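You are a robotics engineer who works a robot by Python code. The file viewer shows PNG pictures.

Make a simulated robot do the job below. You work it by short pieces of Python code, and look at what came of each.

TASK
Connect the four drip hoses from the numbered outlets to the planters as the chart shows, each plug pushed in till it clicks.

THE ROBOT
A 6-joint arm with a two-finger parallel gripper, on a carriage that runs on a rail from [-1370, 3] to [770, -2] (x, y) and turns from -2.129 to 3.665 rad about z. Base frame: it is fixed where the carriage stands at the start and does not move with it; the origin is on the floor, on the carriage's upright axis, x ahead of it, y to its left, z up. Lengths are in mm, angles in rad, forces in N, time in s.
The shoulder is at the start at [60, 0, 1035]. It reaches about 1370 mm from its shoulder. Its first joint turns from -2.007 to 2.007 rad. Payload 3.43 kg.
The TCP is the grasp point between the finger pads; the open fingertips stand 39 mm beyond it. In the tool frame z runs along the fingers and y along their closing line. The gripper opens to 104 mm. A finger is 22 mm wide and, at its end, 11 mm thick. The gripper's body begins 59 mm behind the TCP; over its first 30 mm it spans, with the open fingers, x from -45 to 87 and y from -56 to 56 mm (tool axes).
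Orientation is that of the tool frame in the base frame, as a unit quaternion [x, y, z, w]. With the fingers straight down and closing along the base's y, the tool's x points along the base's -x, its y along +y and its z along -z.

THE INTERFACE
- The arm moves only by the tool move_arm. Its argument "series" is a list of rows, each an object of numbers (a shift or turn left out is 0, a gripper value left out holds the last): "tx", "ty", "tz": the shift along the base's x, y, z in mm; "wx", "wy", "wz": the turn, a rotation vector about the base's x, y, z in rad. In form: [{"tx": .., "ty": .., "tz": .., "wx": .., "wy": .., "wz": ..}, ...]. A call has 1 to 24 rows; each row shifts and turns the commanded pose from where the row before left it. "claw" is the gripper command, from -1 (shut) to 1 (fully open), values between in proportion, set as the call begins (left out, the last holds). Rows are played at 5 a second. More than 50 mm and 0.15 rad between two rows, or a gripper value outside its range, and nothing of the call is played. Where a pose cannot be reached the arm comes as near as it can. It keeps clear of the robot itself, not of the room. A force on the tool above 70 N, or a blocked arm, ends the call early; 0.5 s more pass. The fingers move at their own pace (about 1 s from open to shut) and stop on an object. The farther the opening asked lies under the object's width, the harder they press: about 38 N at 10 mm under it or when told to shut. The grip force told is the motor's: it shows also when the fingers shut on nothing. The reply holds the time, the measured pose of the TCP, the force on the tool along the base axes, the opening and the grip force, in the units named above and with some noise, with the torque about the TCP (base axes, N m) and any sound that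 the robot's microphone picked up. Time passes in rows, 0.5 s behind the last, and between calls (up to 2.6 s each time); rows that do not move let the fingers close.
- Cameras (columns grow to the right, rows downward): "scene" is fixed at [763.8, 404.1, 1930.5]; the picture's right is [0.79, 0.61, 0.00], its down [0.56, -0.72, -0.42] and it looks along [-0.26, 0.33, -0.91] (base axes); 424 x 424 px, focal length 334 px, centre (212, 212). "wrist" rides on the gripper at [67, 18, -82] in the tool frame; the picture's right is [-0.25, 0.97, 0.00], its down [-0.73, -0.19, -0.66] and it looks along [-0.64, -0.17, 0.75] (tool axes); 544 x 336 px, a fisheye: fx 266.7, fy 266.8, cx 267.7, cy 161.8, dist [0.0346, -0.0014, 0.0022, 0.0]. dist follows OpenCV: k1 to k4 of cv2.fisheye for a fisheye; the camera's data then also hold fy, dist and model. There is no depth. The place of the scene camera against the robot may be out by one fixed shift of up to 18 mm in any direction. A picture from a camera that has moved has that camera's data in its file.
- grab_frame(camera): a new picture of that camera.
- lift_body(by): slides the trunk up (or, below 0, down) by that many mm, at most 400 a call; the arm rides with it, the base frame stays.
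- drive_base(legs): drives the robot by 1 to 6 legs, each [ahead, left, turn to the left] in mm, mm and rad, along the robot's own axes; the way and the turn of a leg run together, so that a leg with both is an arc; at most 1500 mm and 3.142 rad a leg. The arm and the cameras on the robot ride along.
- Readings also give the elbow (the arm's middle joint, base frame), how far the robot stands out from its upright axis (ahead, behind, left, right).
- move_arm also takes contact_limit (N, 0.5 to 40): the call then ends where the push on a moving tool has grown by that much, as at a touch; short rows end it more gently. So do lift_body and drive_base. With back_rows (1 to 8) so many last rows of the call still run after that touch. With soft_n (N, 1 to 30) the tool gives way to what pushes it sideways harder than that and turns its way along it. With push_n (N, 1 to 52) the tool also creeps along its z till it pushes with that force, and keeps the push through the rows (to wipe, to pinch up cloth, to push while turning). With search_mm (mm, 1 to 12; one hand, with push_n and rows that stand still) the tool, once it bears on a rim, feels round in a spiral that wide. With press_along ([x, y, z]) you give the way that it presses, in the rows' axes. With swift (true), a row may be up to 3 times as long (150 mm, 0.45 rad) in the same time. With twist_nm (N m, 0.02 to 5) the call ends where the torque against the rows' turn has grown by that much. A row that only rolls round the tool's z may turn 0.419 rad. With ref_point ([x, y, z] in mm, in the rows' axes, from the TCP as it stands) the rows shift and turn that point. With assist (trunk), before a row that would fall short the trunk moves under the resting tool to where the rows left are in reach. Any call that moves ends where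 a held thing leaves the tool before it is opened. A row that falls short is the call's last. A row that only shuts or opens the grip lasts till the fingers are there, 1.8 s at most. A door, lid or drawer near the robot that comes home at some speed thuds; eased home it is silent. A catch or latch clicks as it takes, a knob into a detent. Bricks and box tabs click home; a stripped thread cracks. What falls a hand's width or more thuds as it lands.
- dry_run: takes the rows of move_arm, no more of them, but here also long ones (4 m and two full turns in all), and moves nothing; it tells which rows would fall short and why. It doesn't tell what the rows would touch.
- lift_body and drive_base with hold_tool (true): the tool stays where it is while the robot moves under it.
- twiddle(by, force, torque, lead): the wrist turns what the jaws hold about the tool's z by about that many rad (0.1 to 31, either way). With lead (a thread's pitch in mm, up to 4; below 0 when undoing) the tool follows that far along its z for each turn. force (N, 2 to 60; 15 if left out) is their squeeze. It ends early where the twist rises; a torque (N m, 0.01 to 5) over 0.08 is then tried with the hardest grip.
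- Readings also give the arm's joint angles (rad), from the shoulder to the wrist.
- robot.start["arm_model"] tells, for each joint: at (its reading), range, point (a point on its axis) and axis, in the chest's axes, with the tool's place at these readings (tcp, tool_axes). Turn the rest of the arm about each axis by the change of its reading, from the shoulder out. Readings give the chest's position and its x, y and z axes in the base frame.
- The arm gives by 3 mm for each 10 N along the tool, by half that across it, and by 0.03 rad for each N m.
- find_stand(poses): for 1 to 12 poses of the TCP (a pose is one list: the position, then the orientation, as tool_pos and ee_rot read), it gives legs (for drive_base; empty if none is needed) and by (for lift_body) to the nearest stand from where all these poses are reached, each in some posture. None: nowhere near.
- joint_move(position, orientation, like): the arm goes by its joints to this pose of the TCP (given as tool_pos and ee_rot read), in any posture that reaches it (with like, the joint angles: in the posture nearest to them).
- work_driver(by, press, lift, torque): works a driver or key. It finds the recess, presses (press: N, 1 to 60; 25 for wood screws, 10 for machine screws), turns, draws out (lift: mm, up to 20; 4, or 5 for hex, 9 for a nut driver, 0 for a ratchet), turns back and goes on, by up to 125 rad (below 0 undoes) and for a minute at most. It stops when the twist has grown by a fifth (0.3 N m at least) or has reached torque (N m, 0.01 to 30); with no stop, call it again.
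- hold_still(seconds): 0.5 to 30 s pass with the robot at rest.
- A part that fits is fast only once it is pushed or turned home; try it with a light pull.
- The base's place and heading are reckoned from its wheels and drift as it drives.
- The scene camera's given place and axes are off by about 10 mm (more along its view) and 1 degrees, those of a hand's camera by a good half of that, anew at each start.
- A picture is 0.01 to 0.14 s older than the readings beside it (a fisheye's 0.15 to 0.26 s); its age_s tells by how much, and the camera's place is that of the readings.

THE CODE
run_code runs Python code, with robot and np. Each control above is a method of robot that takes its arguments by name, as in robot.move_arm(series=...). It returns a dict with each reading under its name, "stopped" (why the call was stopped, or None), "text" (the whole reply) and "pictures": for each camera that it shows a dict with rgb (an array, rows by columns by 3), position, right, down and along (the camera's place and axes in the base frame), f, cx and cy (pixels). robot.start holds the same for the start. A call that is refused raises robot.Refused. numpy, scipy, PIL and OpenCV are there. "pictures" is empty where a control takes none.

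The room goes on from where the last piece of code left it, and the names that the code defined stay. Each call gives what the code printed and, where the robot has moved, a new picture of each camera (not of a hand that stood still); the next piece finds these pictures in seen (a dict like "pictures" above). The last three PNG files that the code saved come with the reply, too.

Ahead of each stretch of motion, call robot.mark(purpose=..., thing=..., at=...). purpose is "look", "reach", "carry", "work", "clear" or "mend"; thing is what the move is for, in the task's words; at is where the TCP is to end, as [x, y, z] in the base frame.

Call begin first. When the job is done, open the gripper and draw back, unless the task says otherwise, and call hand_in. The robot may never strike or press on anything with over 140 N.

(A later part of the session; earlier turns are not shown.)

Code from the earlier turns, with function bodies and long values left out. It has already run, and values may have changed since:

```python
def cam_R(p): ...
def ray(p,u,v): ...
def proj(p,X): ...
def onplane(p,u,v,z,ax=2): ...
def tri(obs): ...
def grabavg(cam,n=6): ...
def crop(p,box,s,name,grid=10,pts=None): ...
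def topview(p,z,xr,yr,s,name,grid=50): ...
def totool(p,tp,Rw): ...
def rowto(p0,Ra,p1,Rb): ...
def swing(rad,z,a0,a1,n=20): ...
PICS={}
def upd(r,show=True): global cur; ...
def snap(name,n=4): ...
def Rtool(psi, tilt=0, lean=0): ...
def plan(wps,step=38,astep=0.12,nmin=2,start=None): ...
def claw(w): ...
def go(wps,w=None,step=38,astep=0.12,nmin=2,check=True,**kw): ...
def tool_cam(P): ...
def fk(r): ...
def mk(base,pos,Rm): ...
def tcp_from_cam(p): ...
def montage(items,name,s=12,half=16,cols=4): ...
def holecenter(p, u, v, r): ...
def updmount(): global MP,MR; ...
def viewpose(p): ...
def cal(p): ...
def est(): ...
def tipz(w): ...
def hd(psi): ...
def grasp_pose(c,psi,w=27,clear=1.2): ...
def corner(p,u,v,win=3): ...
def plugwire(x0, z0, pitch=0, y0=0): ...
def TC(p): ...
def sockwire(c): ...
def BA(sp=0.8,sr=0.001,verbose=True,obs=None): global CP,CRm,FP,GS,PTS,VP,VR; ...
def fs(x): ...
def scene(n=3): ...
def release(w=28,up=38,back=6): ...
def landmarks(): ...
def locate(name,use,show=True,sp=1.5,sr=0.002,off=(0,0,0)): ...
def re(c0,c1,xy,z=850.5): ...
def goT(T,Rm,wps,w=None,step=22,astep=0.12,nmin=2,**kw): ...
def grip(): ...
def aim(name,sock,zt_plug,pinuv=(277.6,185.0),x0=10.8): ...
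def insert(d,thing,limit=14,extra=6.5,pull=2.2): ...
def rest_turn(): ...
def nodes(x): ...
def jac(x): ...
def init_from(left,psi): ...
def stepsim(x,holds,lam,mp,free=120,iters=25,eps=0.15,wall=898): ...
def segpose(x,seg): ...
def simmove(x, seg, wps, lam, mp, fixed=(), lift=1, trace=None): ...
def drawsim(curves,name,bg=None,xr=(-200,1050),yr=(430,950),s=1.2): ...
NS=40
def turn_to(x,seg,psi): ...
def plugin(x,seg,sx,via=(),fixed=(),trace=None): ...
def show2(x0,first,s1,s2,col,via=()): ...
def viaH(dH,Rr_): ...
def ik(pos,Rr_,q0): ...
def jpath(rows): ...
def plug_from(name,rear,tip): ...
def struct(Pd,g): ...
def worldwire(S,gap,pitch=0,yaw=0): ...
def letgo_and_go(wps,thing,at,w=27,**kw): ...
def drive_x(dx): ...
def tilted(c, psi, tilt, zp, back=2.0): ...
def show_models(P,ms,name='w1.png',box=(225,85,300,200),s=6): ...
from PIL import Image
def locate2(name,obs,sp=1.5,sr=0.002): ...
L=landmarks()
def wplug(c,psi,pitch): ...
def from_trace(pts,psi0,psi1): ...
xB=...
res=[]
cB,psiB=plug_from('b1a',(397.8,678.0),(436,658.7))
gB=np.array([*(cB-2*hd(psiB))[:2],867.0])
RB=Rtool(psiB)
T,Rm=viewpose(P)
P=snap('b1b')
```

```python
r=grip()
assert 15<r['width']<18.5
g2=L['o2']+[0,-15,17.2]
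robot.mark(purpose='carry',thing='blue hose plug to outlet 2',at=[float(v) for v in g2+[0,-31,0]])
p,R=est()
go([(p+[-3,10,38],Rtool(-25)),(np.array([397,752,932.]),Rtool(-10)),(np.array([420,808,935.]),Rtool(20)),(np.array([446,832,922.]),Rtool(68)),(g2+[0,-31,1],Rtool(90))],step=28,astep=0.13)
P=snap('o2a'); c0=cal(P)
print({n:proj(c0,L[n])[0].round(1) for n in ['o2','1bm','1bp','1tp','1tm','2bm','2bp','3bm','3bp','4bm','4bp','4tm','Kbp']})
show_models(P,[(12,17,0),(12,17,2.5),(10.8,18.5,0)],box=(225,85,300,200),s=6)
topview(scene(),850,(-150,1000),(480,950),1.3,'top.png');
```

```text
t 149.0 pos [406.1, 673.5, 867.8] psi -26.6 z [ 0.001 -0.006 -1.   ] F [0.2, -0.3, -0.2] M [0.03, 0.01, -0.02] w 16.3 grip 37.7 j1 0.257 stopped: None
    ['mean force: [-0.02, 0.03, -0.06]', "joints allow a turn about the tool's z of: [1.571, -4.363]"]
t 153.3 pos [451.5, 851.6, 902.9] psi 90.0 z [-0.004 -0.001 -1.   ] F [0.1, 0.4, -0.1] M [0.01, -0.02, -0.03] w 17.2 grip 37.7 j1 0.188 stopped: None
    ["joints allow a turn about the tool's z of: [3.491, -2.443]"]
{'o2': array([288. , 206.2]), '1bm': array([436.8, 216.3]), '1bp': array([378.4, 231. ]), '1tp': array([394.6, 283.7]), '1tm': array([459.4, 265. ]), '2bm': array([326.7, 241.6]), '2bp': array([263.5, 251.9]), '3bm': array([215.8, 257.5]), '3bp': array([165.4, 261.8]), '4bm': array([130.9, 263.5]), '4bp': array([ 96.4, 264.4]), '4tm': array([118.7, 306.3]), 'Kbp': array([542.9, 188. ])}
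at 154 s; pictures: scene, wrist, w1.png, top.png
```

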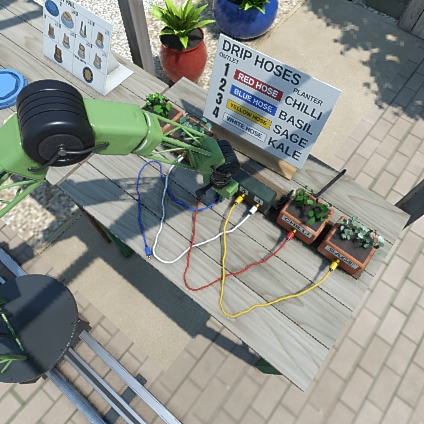

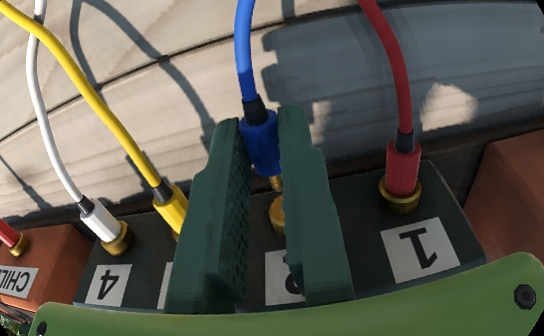

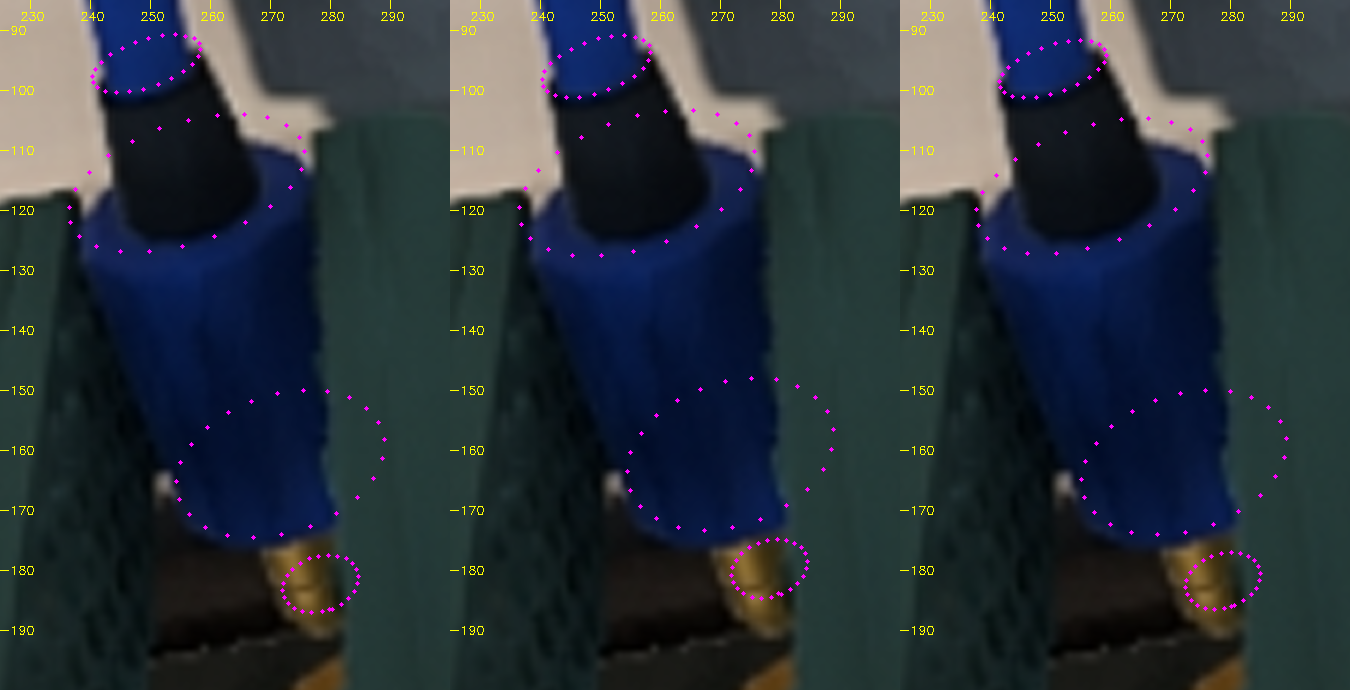

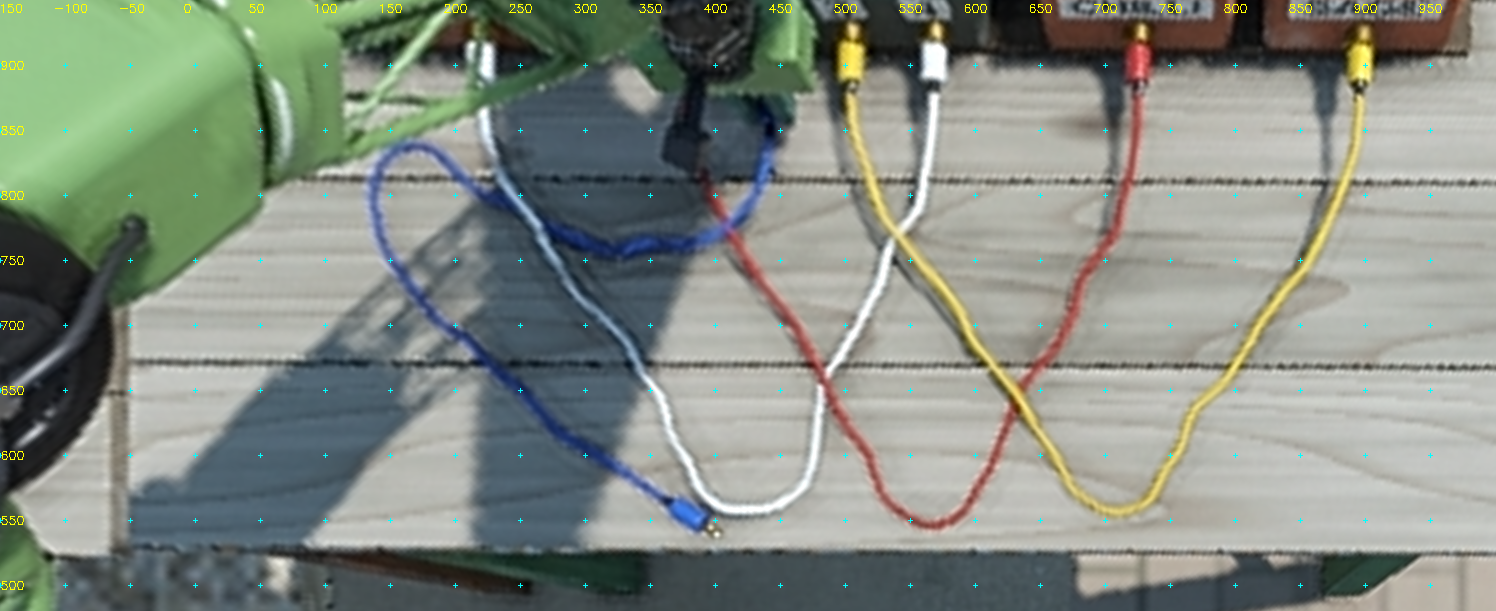

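```python
locate('o2a',['1bm','1bp','1tp','1tm','4bm','4bp'])
P=PICS['o2a']
for zt in (15.5,16.3,17):
    tipc=onplane(TC(P),277.0,186.0,zt); tw=P['T']+P['R']@tipc
    print(zt,tipc.round(1),tw.round(1),(L['o2']-tw).round(1))
ims=[crop(P,(230,95,315,235),6,None,grid=10,pts=np.vstack([proj(TC(P),plugwire(x0,z0,np.radians(pt),-0.3)[0]),proj(P['cal'],sockwire(L['o2']))])) for x0,z0,pt in [(10.2,16.8,-1),(9.4,17.6,-1)]]
Image.fromarray(np.hstack(ims)).save('w1.png')
```

```text
TCP [453.  851.9 903.1] vs readings [ 0.6 -0.2  0.1] sd [0.19 0.22 0.17] rot deg [-0.    0.02 -0.  ] res {'1bm': (-0.2, 0.0), '1bp': (-0.0, -0.2), '1tp': (0.1, 0.3), '1tm': (0.1, -0.0), '4bm': (-0.1, -0.1), '4bp': (0.2, -0.0)}
15.5 [-28.4  -0.9  15.5] [453.9 880.3 887.5] [-2.4 18.6 -1.4]
16.3 [-29.3  -1.1  16.3] [454.1 881.1 886.7] [-2.6 17.8 -0.6]
17 [-30.   -1.3  17. ] [454.2 881.8 886. ] [-2.7 17.1  0.1]
at 154 s; pictures: m.png, w1.png
```

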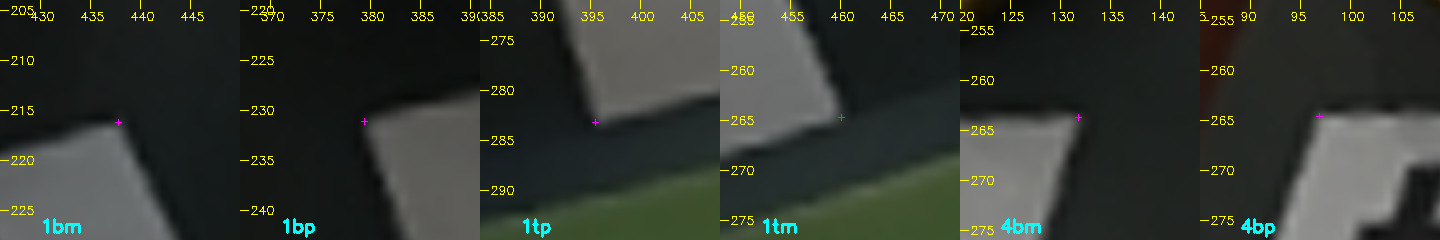

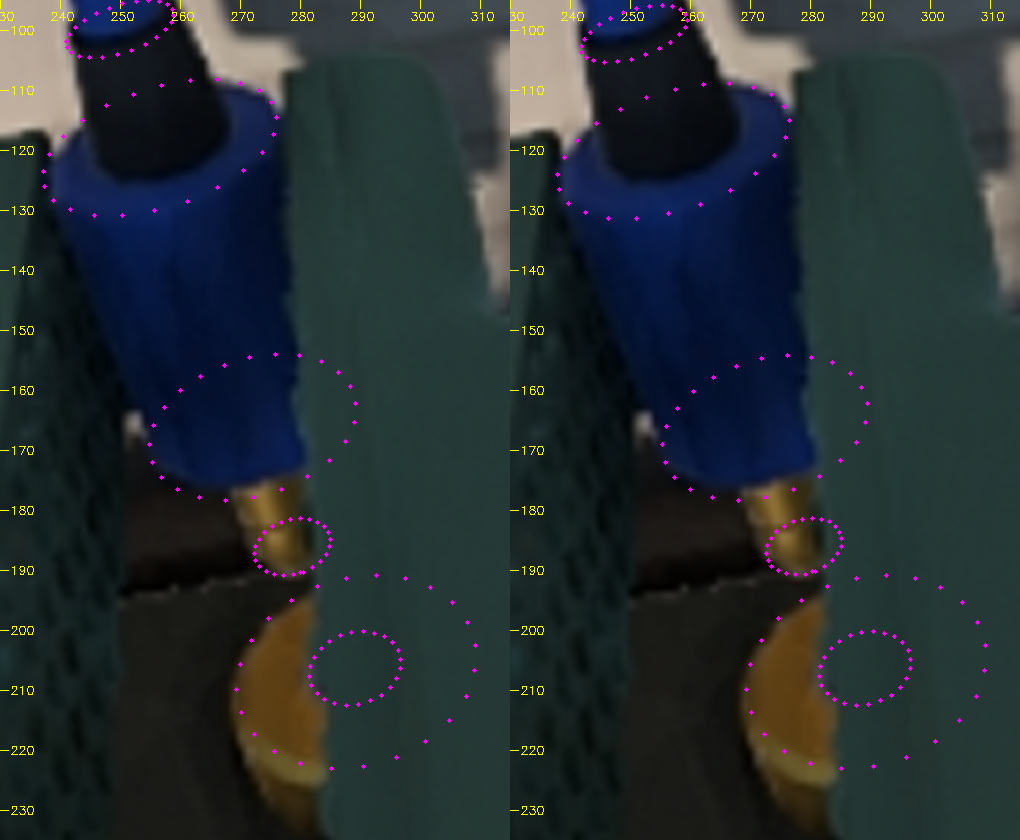

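```python
r=insert(np.array([-1.5,17.8,-0.4]),'blue hose plug into outlet 2',limit=15,pull=2.4)
P=snap('o2b')
crop(P,(220,85,320,225),6,'w1.png',grid=10,pts=np.vstack([proj(TC(P),plugwire(10.2,16.8,np.radians(-1),-0.3)[0]),proj(cal(P),sockwire(L['o2']))]))
S=scene(6); topview(S,850,(280,480),(500,660),6,'ta.png',grid=20); topview(S,850,(-150,1000),(480,950),1.3,'top.png');
```

```text
expect y 883.9384379445063
t 158.1 pos [451.2, 883.3, 903.1] psi 89.8 z [-0.004  0.004 -1.   ] F [4.1, -0.4, 1.9] M [0.0, -0.07, -0.09] w 16.9 grip 37.7 j1 0.171 stopped: None
    ['mean force: [3.73, 0.05, 1.94]', "joints allow a turn about the tool's z of: [3.491, -2.443]", 'a touch in row 13; it went on from row 14', 'heard: snap']
at 158 s; pictures: scene, wrist, w1.png, ta.png, top.png
```

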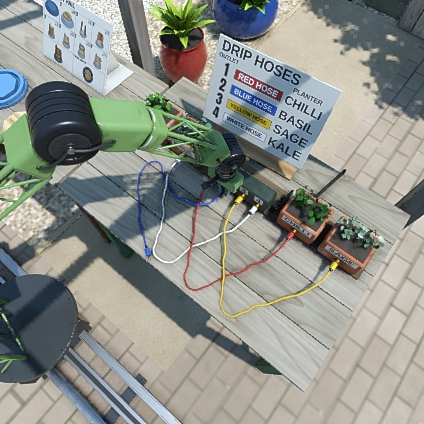

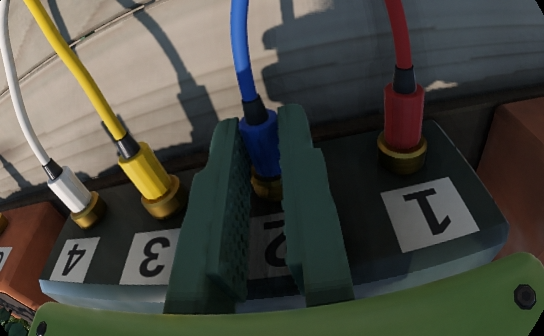

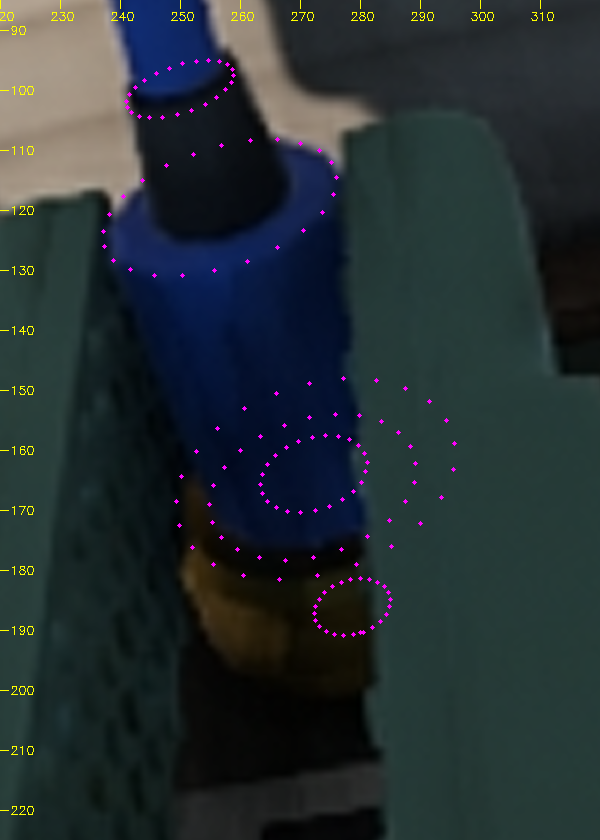

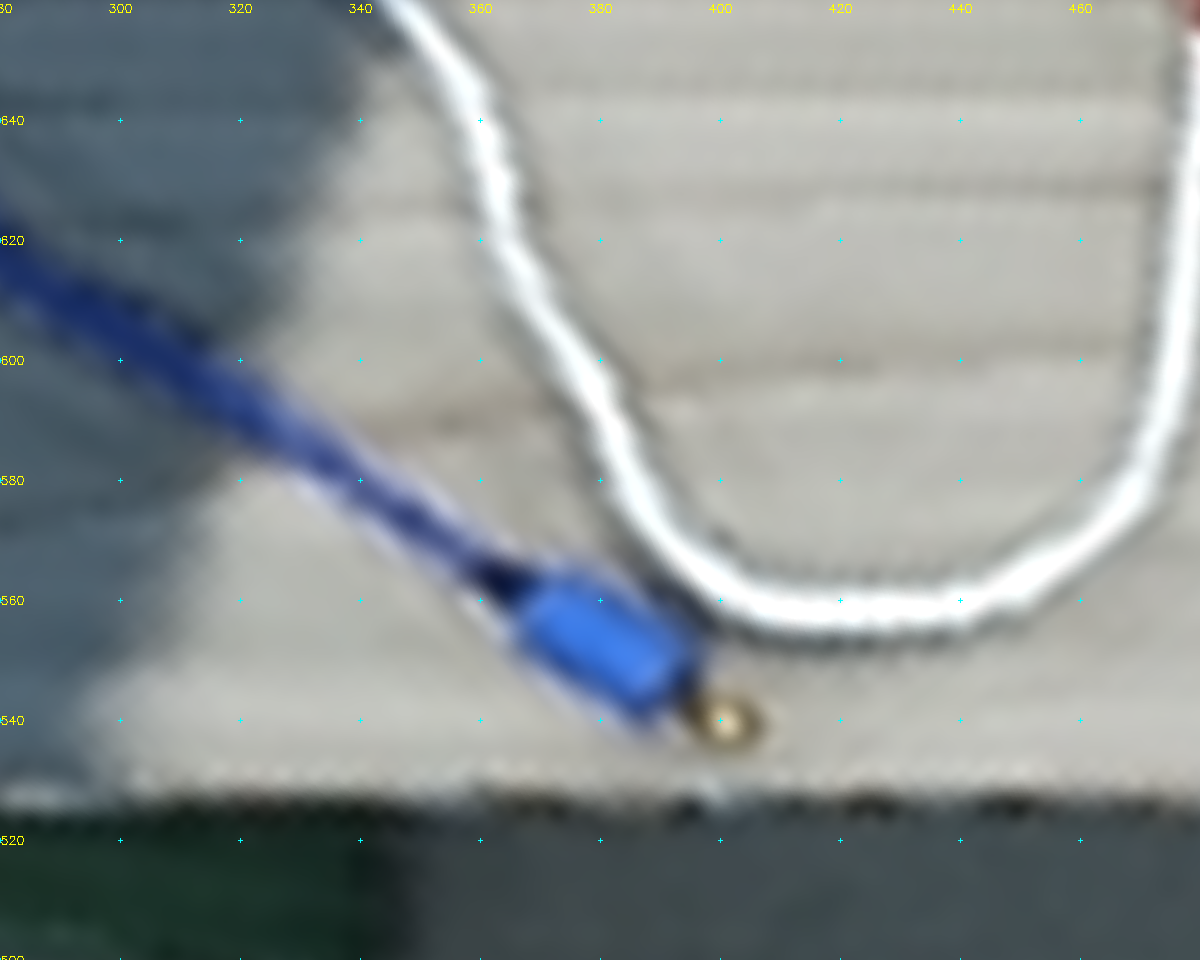

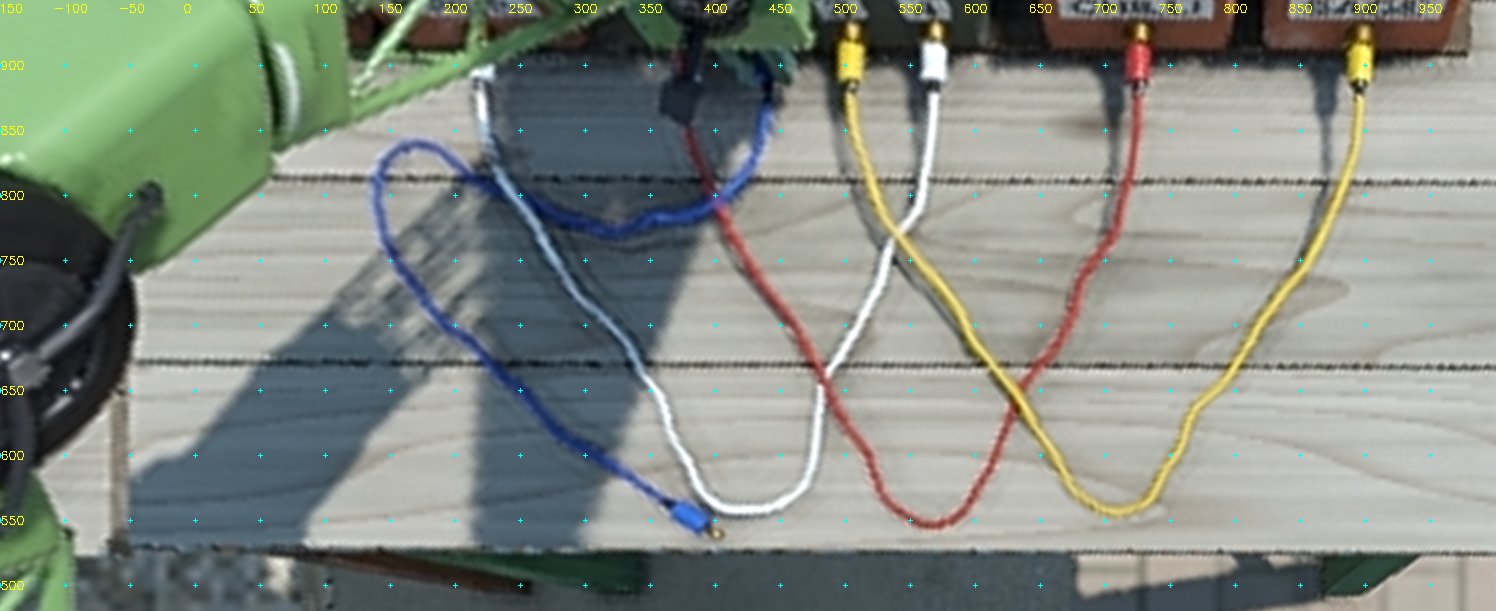

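```python
r=upd(robot.move_arm(series=[dict(ty=-0.8),dict(ty=-0.6),dict(ty=0),dict(ty=0)]))
xB=from_trace([(451.5,886),(450,850),(440,820),(405,790),(360,780),(320,771),(290,778),(250,797),(215,812),(190,833),(165,838),(143,822),(138,800),(146,762),(175,722),(215,683),(250,650),(290,610),(330,584),(360,566),(381,553)],90,-32)
S=scene(); ims=[]
for via in [[(380,680,0.7),(250,800,1.1),(110,820,1.0)],[(360,670,0.55),(270,790,1.0),(120,825,1.0)],[(350,660,0.6),(230,770,1.15),(110,815,1.1)],[(320,660,0.6),(200,760,1.0),(100,815,1.0)]]:
    tr=[]; x3=plugin(xB,NS-1,72.5,via=via,fixed=(0,),trace=tr)
    print('min x',min(t[:,0].min() for t in tr),'min y',min(t[:,1].min() for t in tr))
    ims.append(drawsim([(t,(0,100+40*i,0)) for i,t in enumerate(tr[:-1])]+[(nodes(x3),(255,0,255))],None,bg=S,xr=(-200,600),yr=(450,950),s=0.9))
Image.fromarray(np.vstack([np.hstack(ims[:2]),np.hstack(ims[2:])])).save('top.png')
a=topview(cal(PICS['b1a']),855,(340,440),(520,620),6,None,grid=10); b=topview(cal(PICS['b1b']),855,(340,440),(520,620),6,None,grid=10)
Image.fromarray(np.hstack([a,b])).save('ta.png')
```

```text
t 159.0 pos [451.1, 883.1, 903.0] psi 89.5 z [-0.001  0.007 -1.   ] F [3.9, 6.3, -0.2] M [0.07, -0.09, -0.12] w 16.9 grip 38.0 j1 0.171 stopped: None
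    ['mean force: [4.07, 6.67, -0.21]', "joints allow a turn about the tool's z of: [3.491, -2.443]"]
len 798.0953602352866
min x 72.55929785357864 min y 582.9696327963223
min x 51.12576712946009 min y 600.5948655777765
min x 69.20156429768082 min y 596.1633803373295
min x -12.547683595884052 min y 619.3449673715089
at 159 s; pictures: scene, wrist, top.png, ta.png
```

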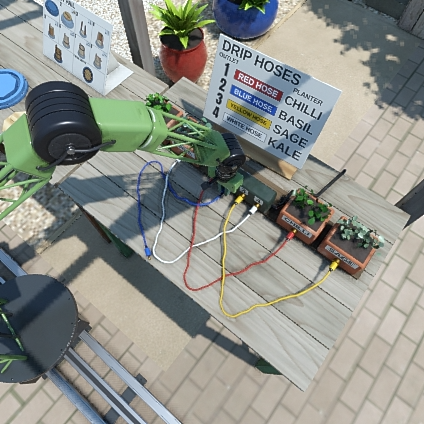

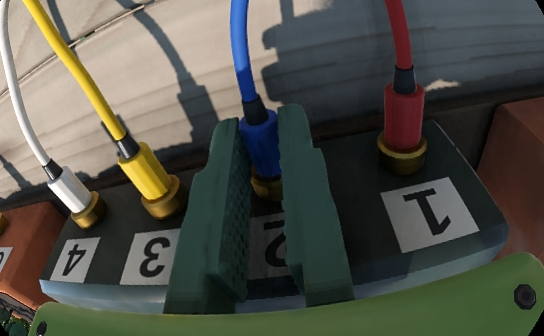

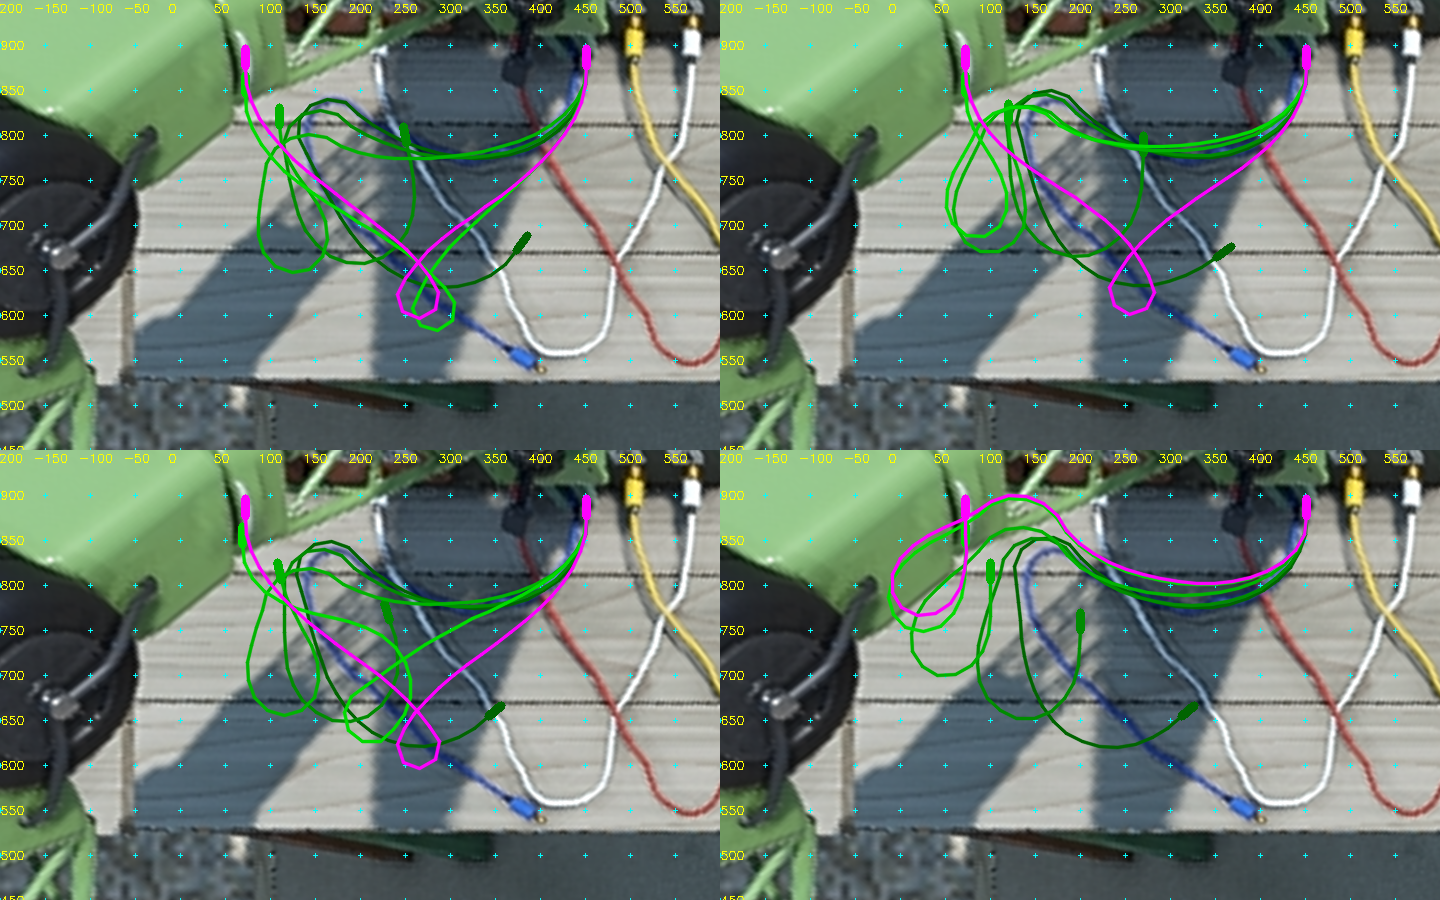

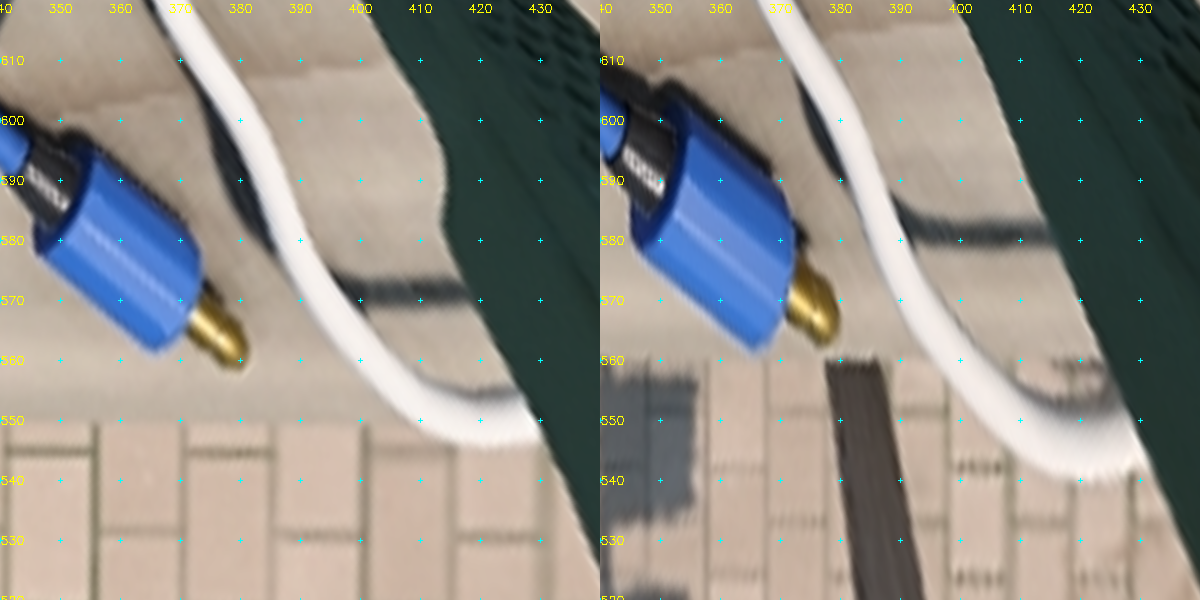

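```python
cB=np.array([382,554,850.4]); psiB=-32
pre=np.array([*(cB-(5.7+26)*hd(psiB))[:2],908.])
r=letgo_and_go([(np.array([425,800,965.]),Rtool(62,3)),(np.array([365,630,940.]),Rtool(-12,10)),(pre,Rtool(psiB,12))],'last blue hose plug',[*(cB-5.7*hd(psiB))[:2],868],w=25,step=34,astep=0.138)
P=snap('b2a'); Image.fromarray(np.uint8(np.clip(P['rgb'],0,255))).resize((1088,672),Image.LANCZOS).save('w.png')
topview(cal(P),850.4,(330,440),(515,610),10,'ta.png',grid=10);
```

```text
t 164.1 pos [354.0, 570.1, 909.3] psi -31.4 z [ 0.168 -0.103 -0.98 ] F [-0.4, -0.2, 0.0] M [-0.01, 0.01, 0.0] w 25.3 grip 0.1 j1 0.216 stopped: None
    ["joints allow a turn about the tool's z of: [0.873, -5.236]"]
at 164 s; pictures: scene, wrist, w.png, ta.png
```

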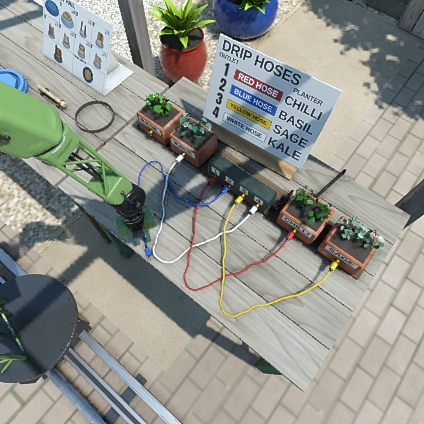

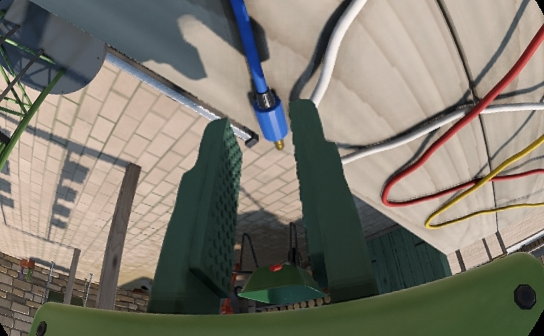

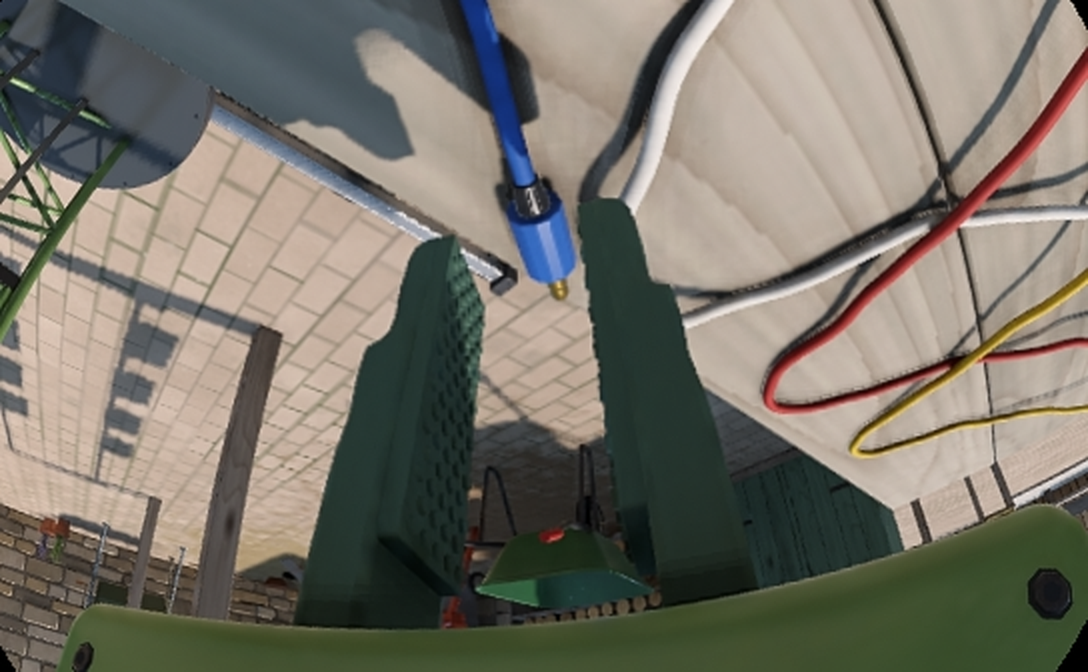

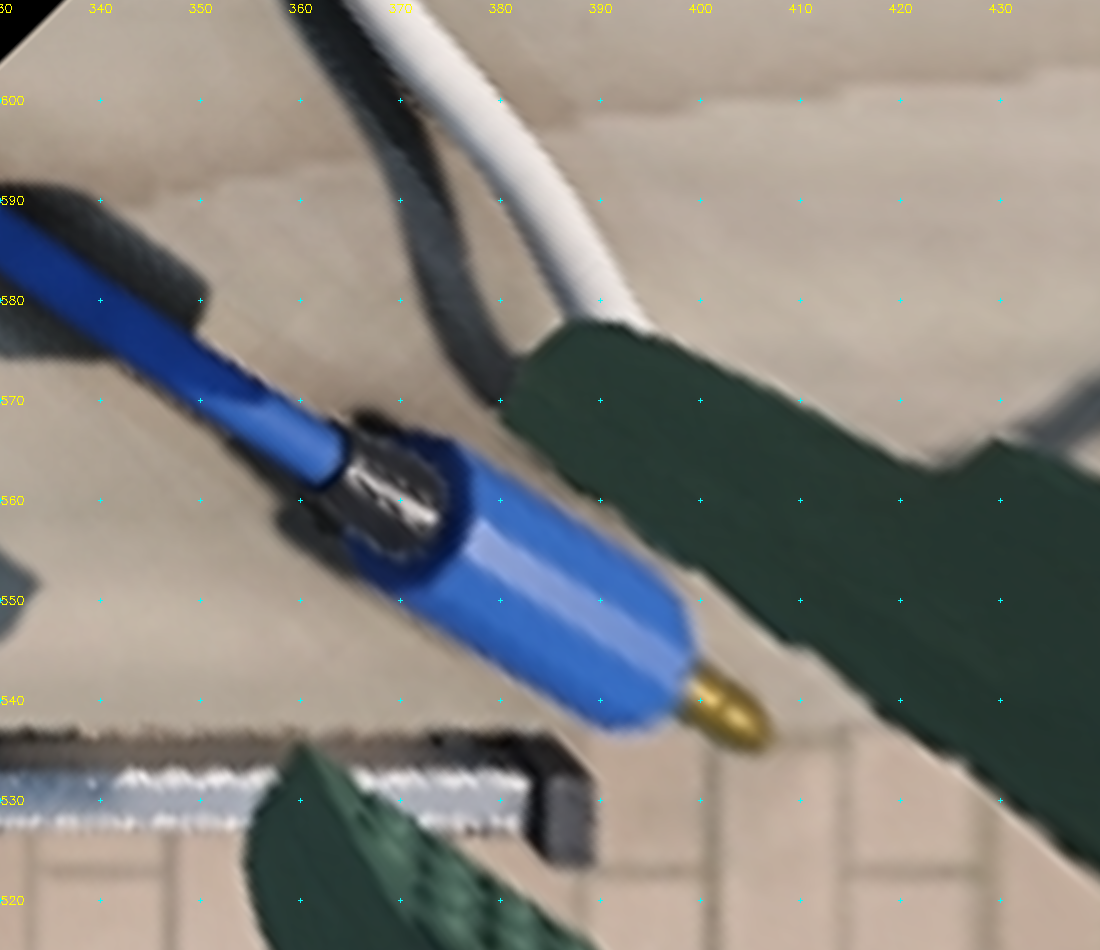

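```python
cB,psiB=plug_from('b2a',(370.5,559.0),(407,535.7))
gB=np.array([*(cB-6.2*hd(psiB))[:2],868.3]); RB=Rtool(psiB,12); a=hd(psiB)
robot.mark(purpose='reach',thing='last blue hose plug',at=[float(v) for v in gB])
T,Rm=viewpose(P)
r=goT(T,Rm,[(gB-22*a+[0,0,9],RB),(gB-14*a+[0,0,1],RB),(gB,RB)],step=9,contact_limit=5)
P=snap('b2b')
show_models(P,[(10.8,14,12),(10.8,15.5,12)],box=(210,75,320,200),s=6)
```

```text
centre [381.8 551.8 850.4] psi -32.6 len 43.3
t 166.9 pos [377.2, 555.5, 867.7] psi -32.5 z [ 0.18  -0.114 -0.977] F [-0.2, -0.1, 0.2] M [0.0, -0.01, -0.01] w 25.3 grip 0.0 j1 0.253 stopped: None
    ["joints allow a turn about the tool's z of: [0.698, -5.411]"]
at 167 s; pictures: scene, wrist, w1.png
```

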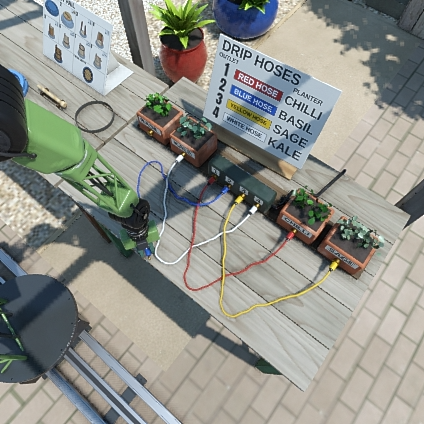

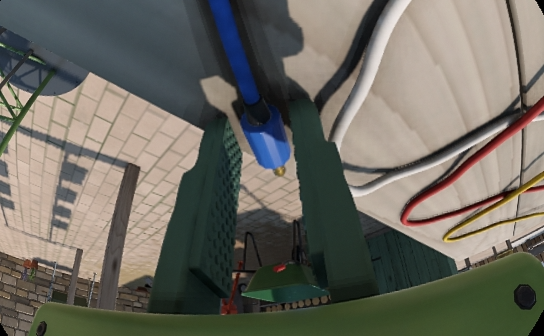

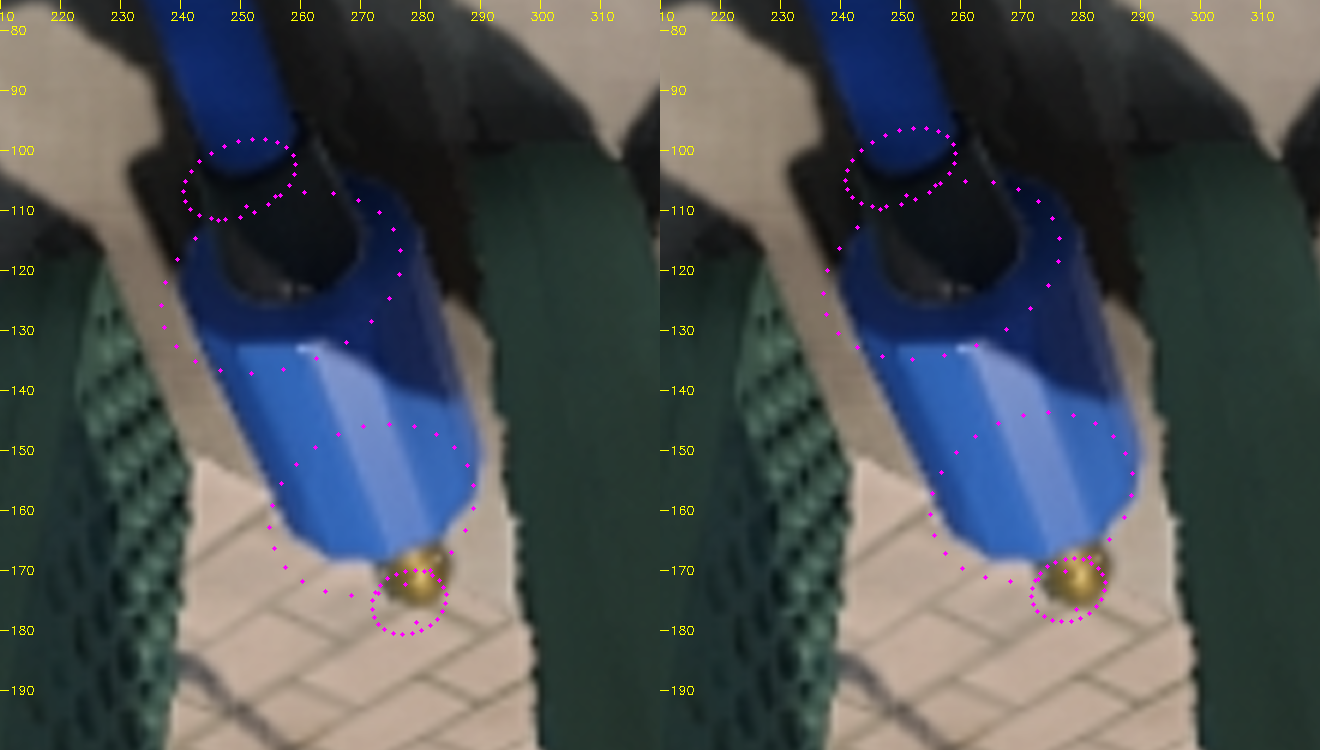

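```python
r=grip()
assert 15<r['width']<18.5
P=snap('b2c'); show_models(P,[(11.5,16,12),(11.5,16,14),(10.8,17,12)],box=(225,85,300,200),s=6)
gb,Rb=tilted(L['basil']+[0,-13,0],90,12,18.7,1.1)
robot.mark(purpose='carry',thing='blue hose plug to basil planter',at=[float(v) for v in gb+[0,-30,0]])
p,R=est()
go([(p+[-5,3,36],Rtool(-28,12)),(np.array([362,670,942.]),Rtool(42,12)),(np.array([250,785,945.]),Rtool(100,12))],step=30,astep=0.135)
topview(scene(),850,(-150,1000),(480,950),1.3,'top.png');
```

```text
t 167.8 pos [376.9, 555.7, 867.8] psi -32.5 z [ 0.18  -0.114 -0.977] F [0.5, 0.0, 0.2] M [0.0, 0.0, 0.01] w 17.1 grip 37.8 j1 0.251 stopped: None
    ['mean force: [0.07, 0.0, 0.13]', "joints allow a turn about the tool's z of: [0.698, -5.411]"]
t 172.2 pos [248.3, 783.9, 944.8] psi 99.7 z [-0.039  0.207 -0.978] F [-0.1, -0.5, 0.0] M [-0.03, -0.05, 0.02] w 17.1 grip 38.1 j1 0.037 stopped: None
    ["joints allow a turn about the tool's z of: [3.84, -2.094]"]
at 172 s; pictures: scene, wrist, w1.png, top.png
```

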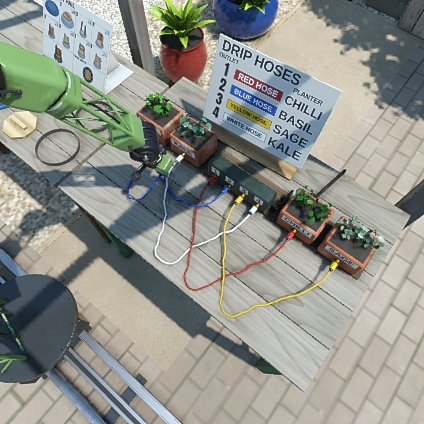

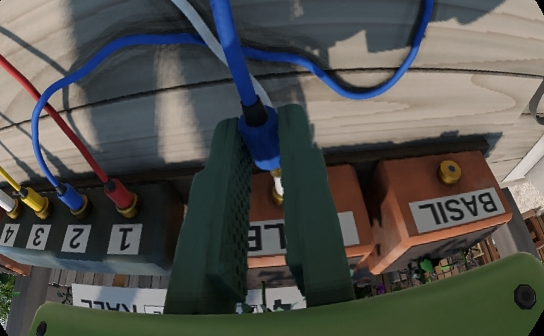

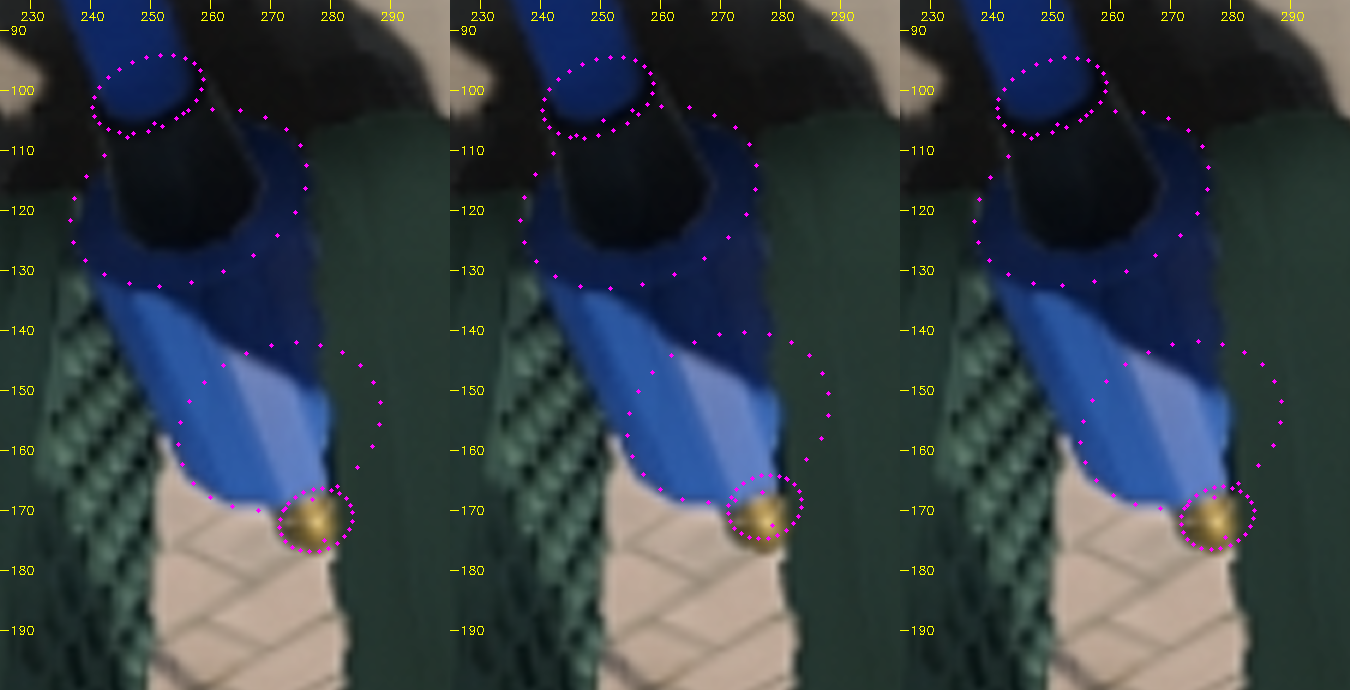

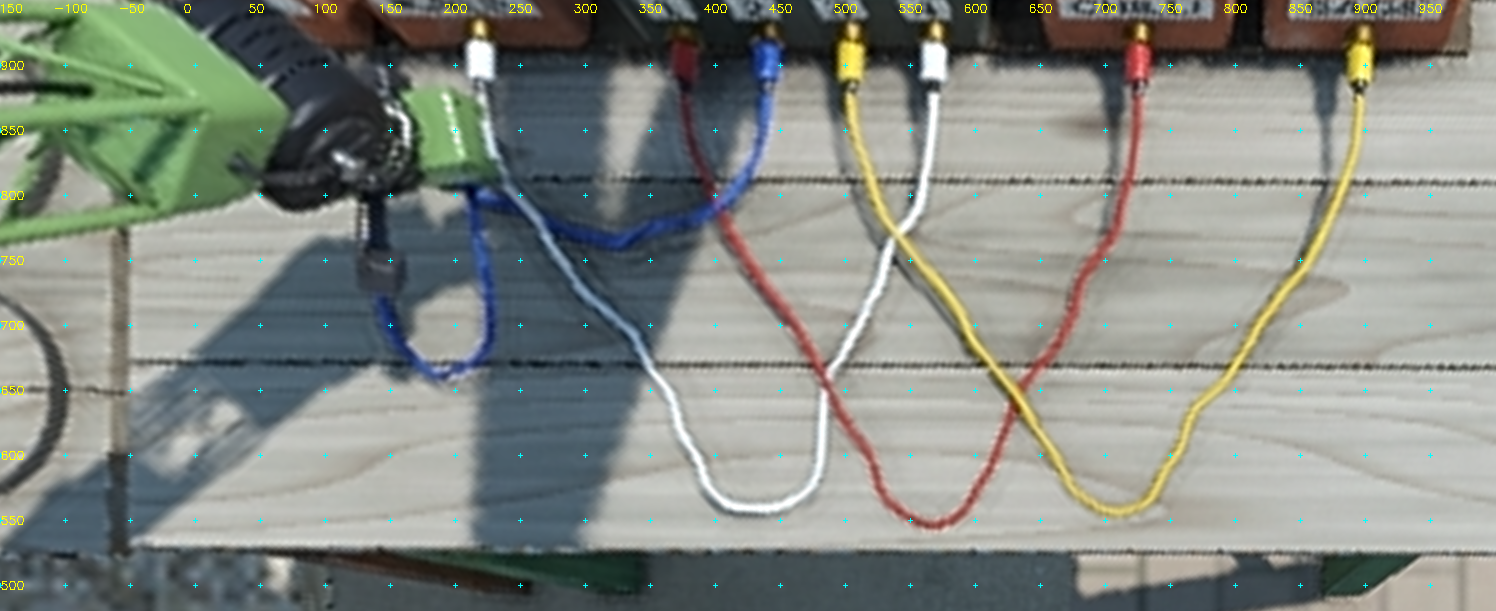

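```python
gb,Rb=tilted(L['basil']+[0,-13,0],90,12,19.3,1.8); print(gb)
go([(np.array([125,822,935.]),Rtool(100,12)),(gb+[0,-33,1.5],Rb)],step=26)
P=snap('ba'); c0=cal(P)
print({n:proj(c0,L[n])[0].round(1) for n in ['basil','Bbm','Btm','Bbp','Btp','Kbm','Ktm','Kbp','Ktp']})
show_models(P,[(10.8,16.7,10),(10.8,16.7,12),(10.8,16.7,14)],box=(225,85,300,200),s=6)
topview(scene(),850,(-250,900),(480,950),1.3,'top.png');
```

```text
[ 72.46715204 880.90728704 904.60958106]
t 174.8 pos [72.1, 847.0, 905.5] psi 90.4 z [ 0.002  0.203 -0.979] F [-0.1, 0.0, -0.3] M [-0.01, -0.03, 0.04] w 16.7 grip 37.9 j1 -0.225 stopped: None
    ["joints allow a turn about the tool's z of: [3.142, -2.793]"]
{'basil': array([284.6, 191.3]), 'Bbm': array([387.4, 217.8]), 'Btm': array([401.3, 268.6]), 'Bbp': array([203.1, 247. ]), 'Btp': array([201.3, 295.3]), 'Kbm': array([134.3, 252.3]), 'Ktm': array([128.3, 294.6]), 'Kbp': array([ 47.2, 254.2]), 'Ktp': array([ 39.6, 285.7])}
at 180 s; pictures: scene, wrist, w1.png, top.png
```

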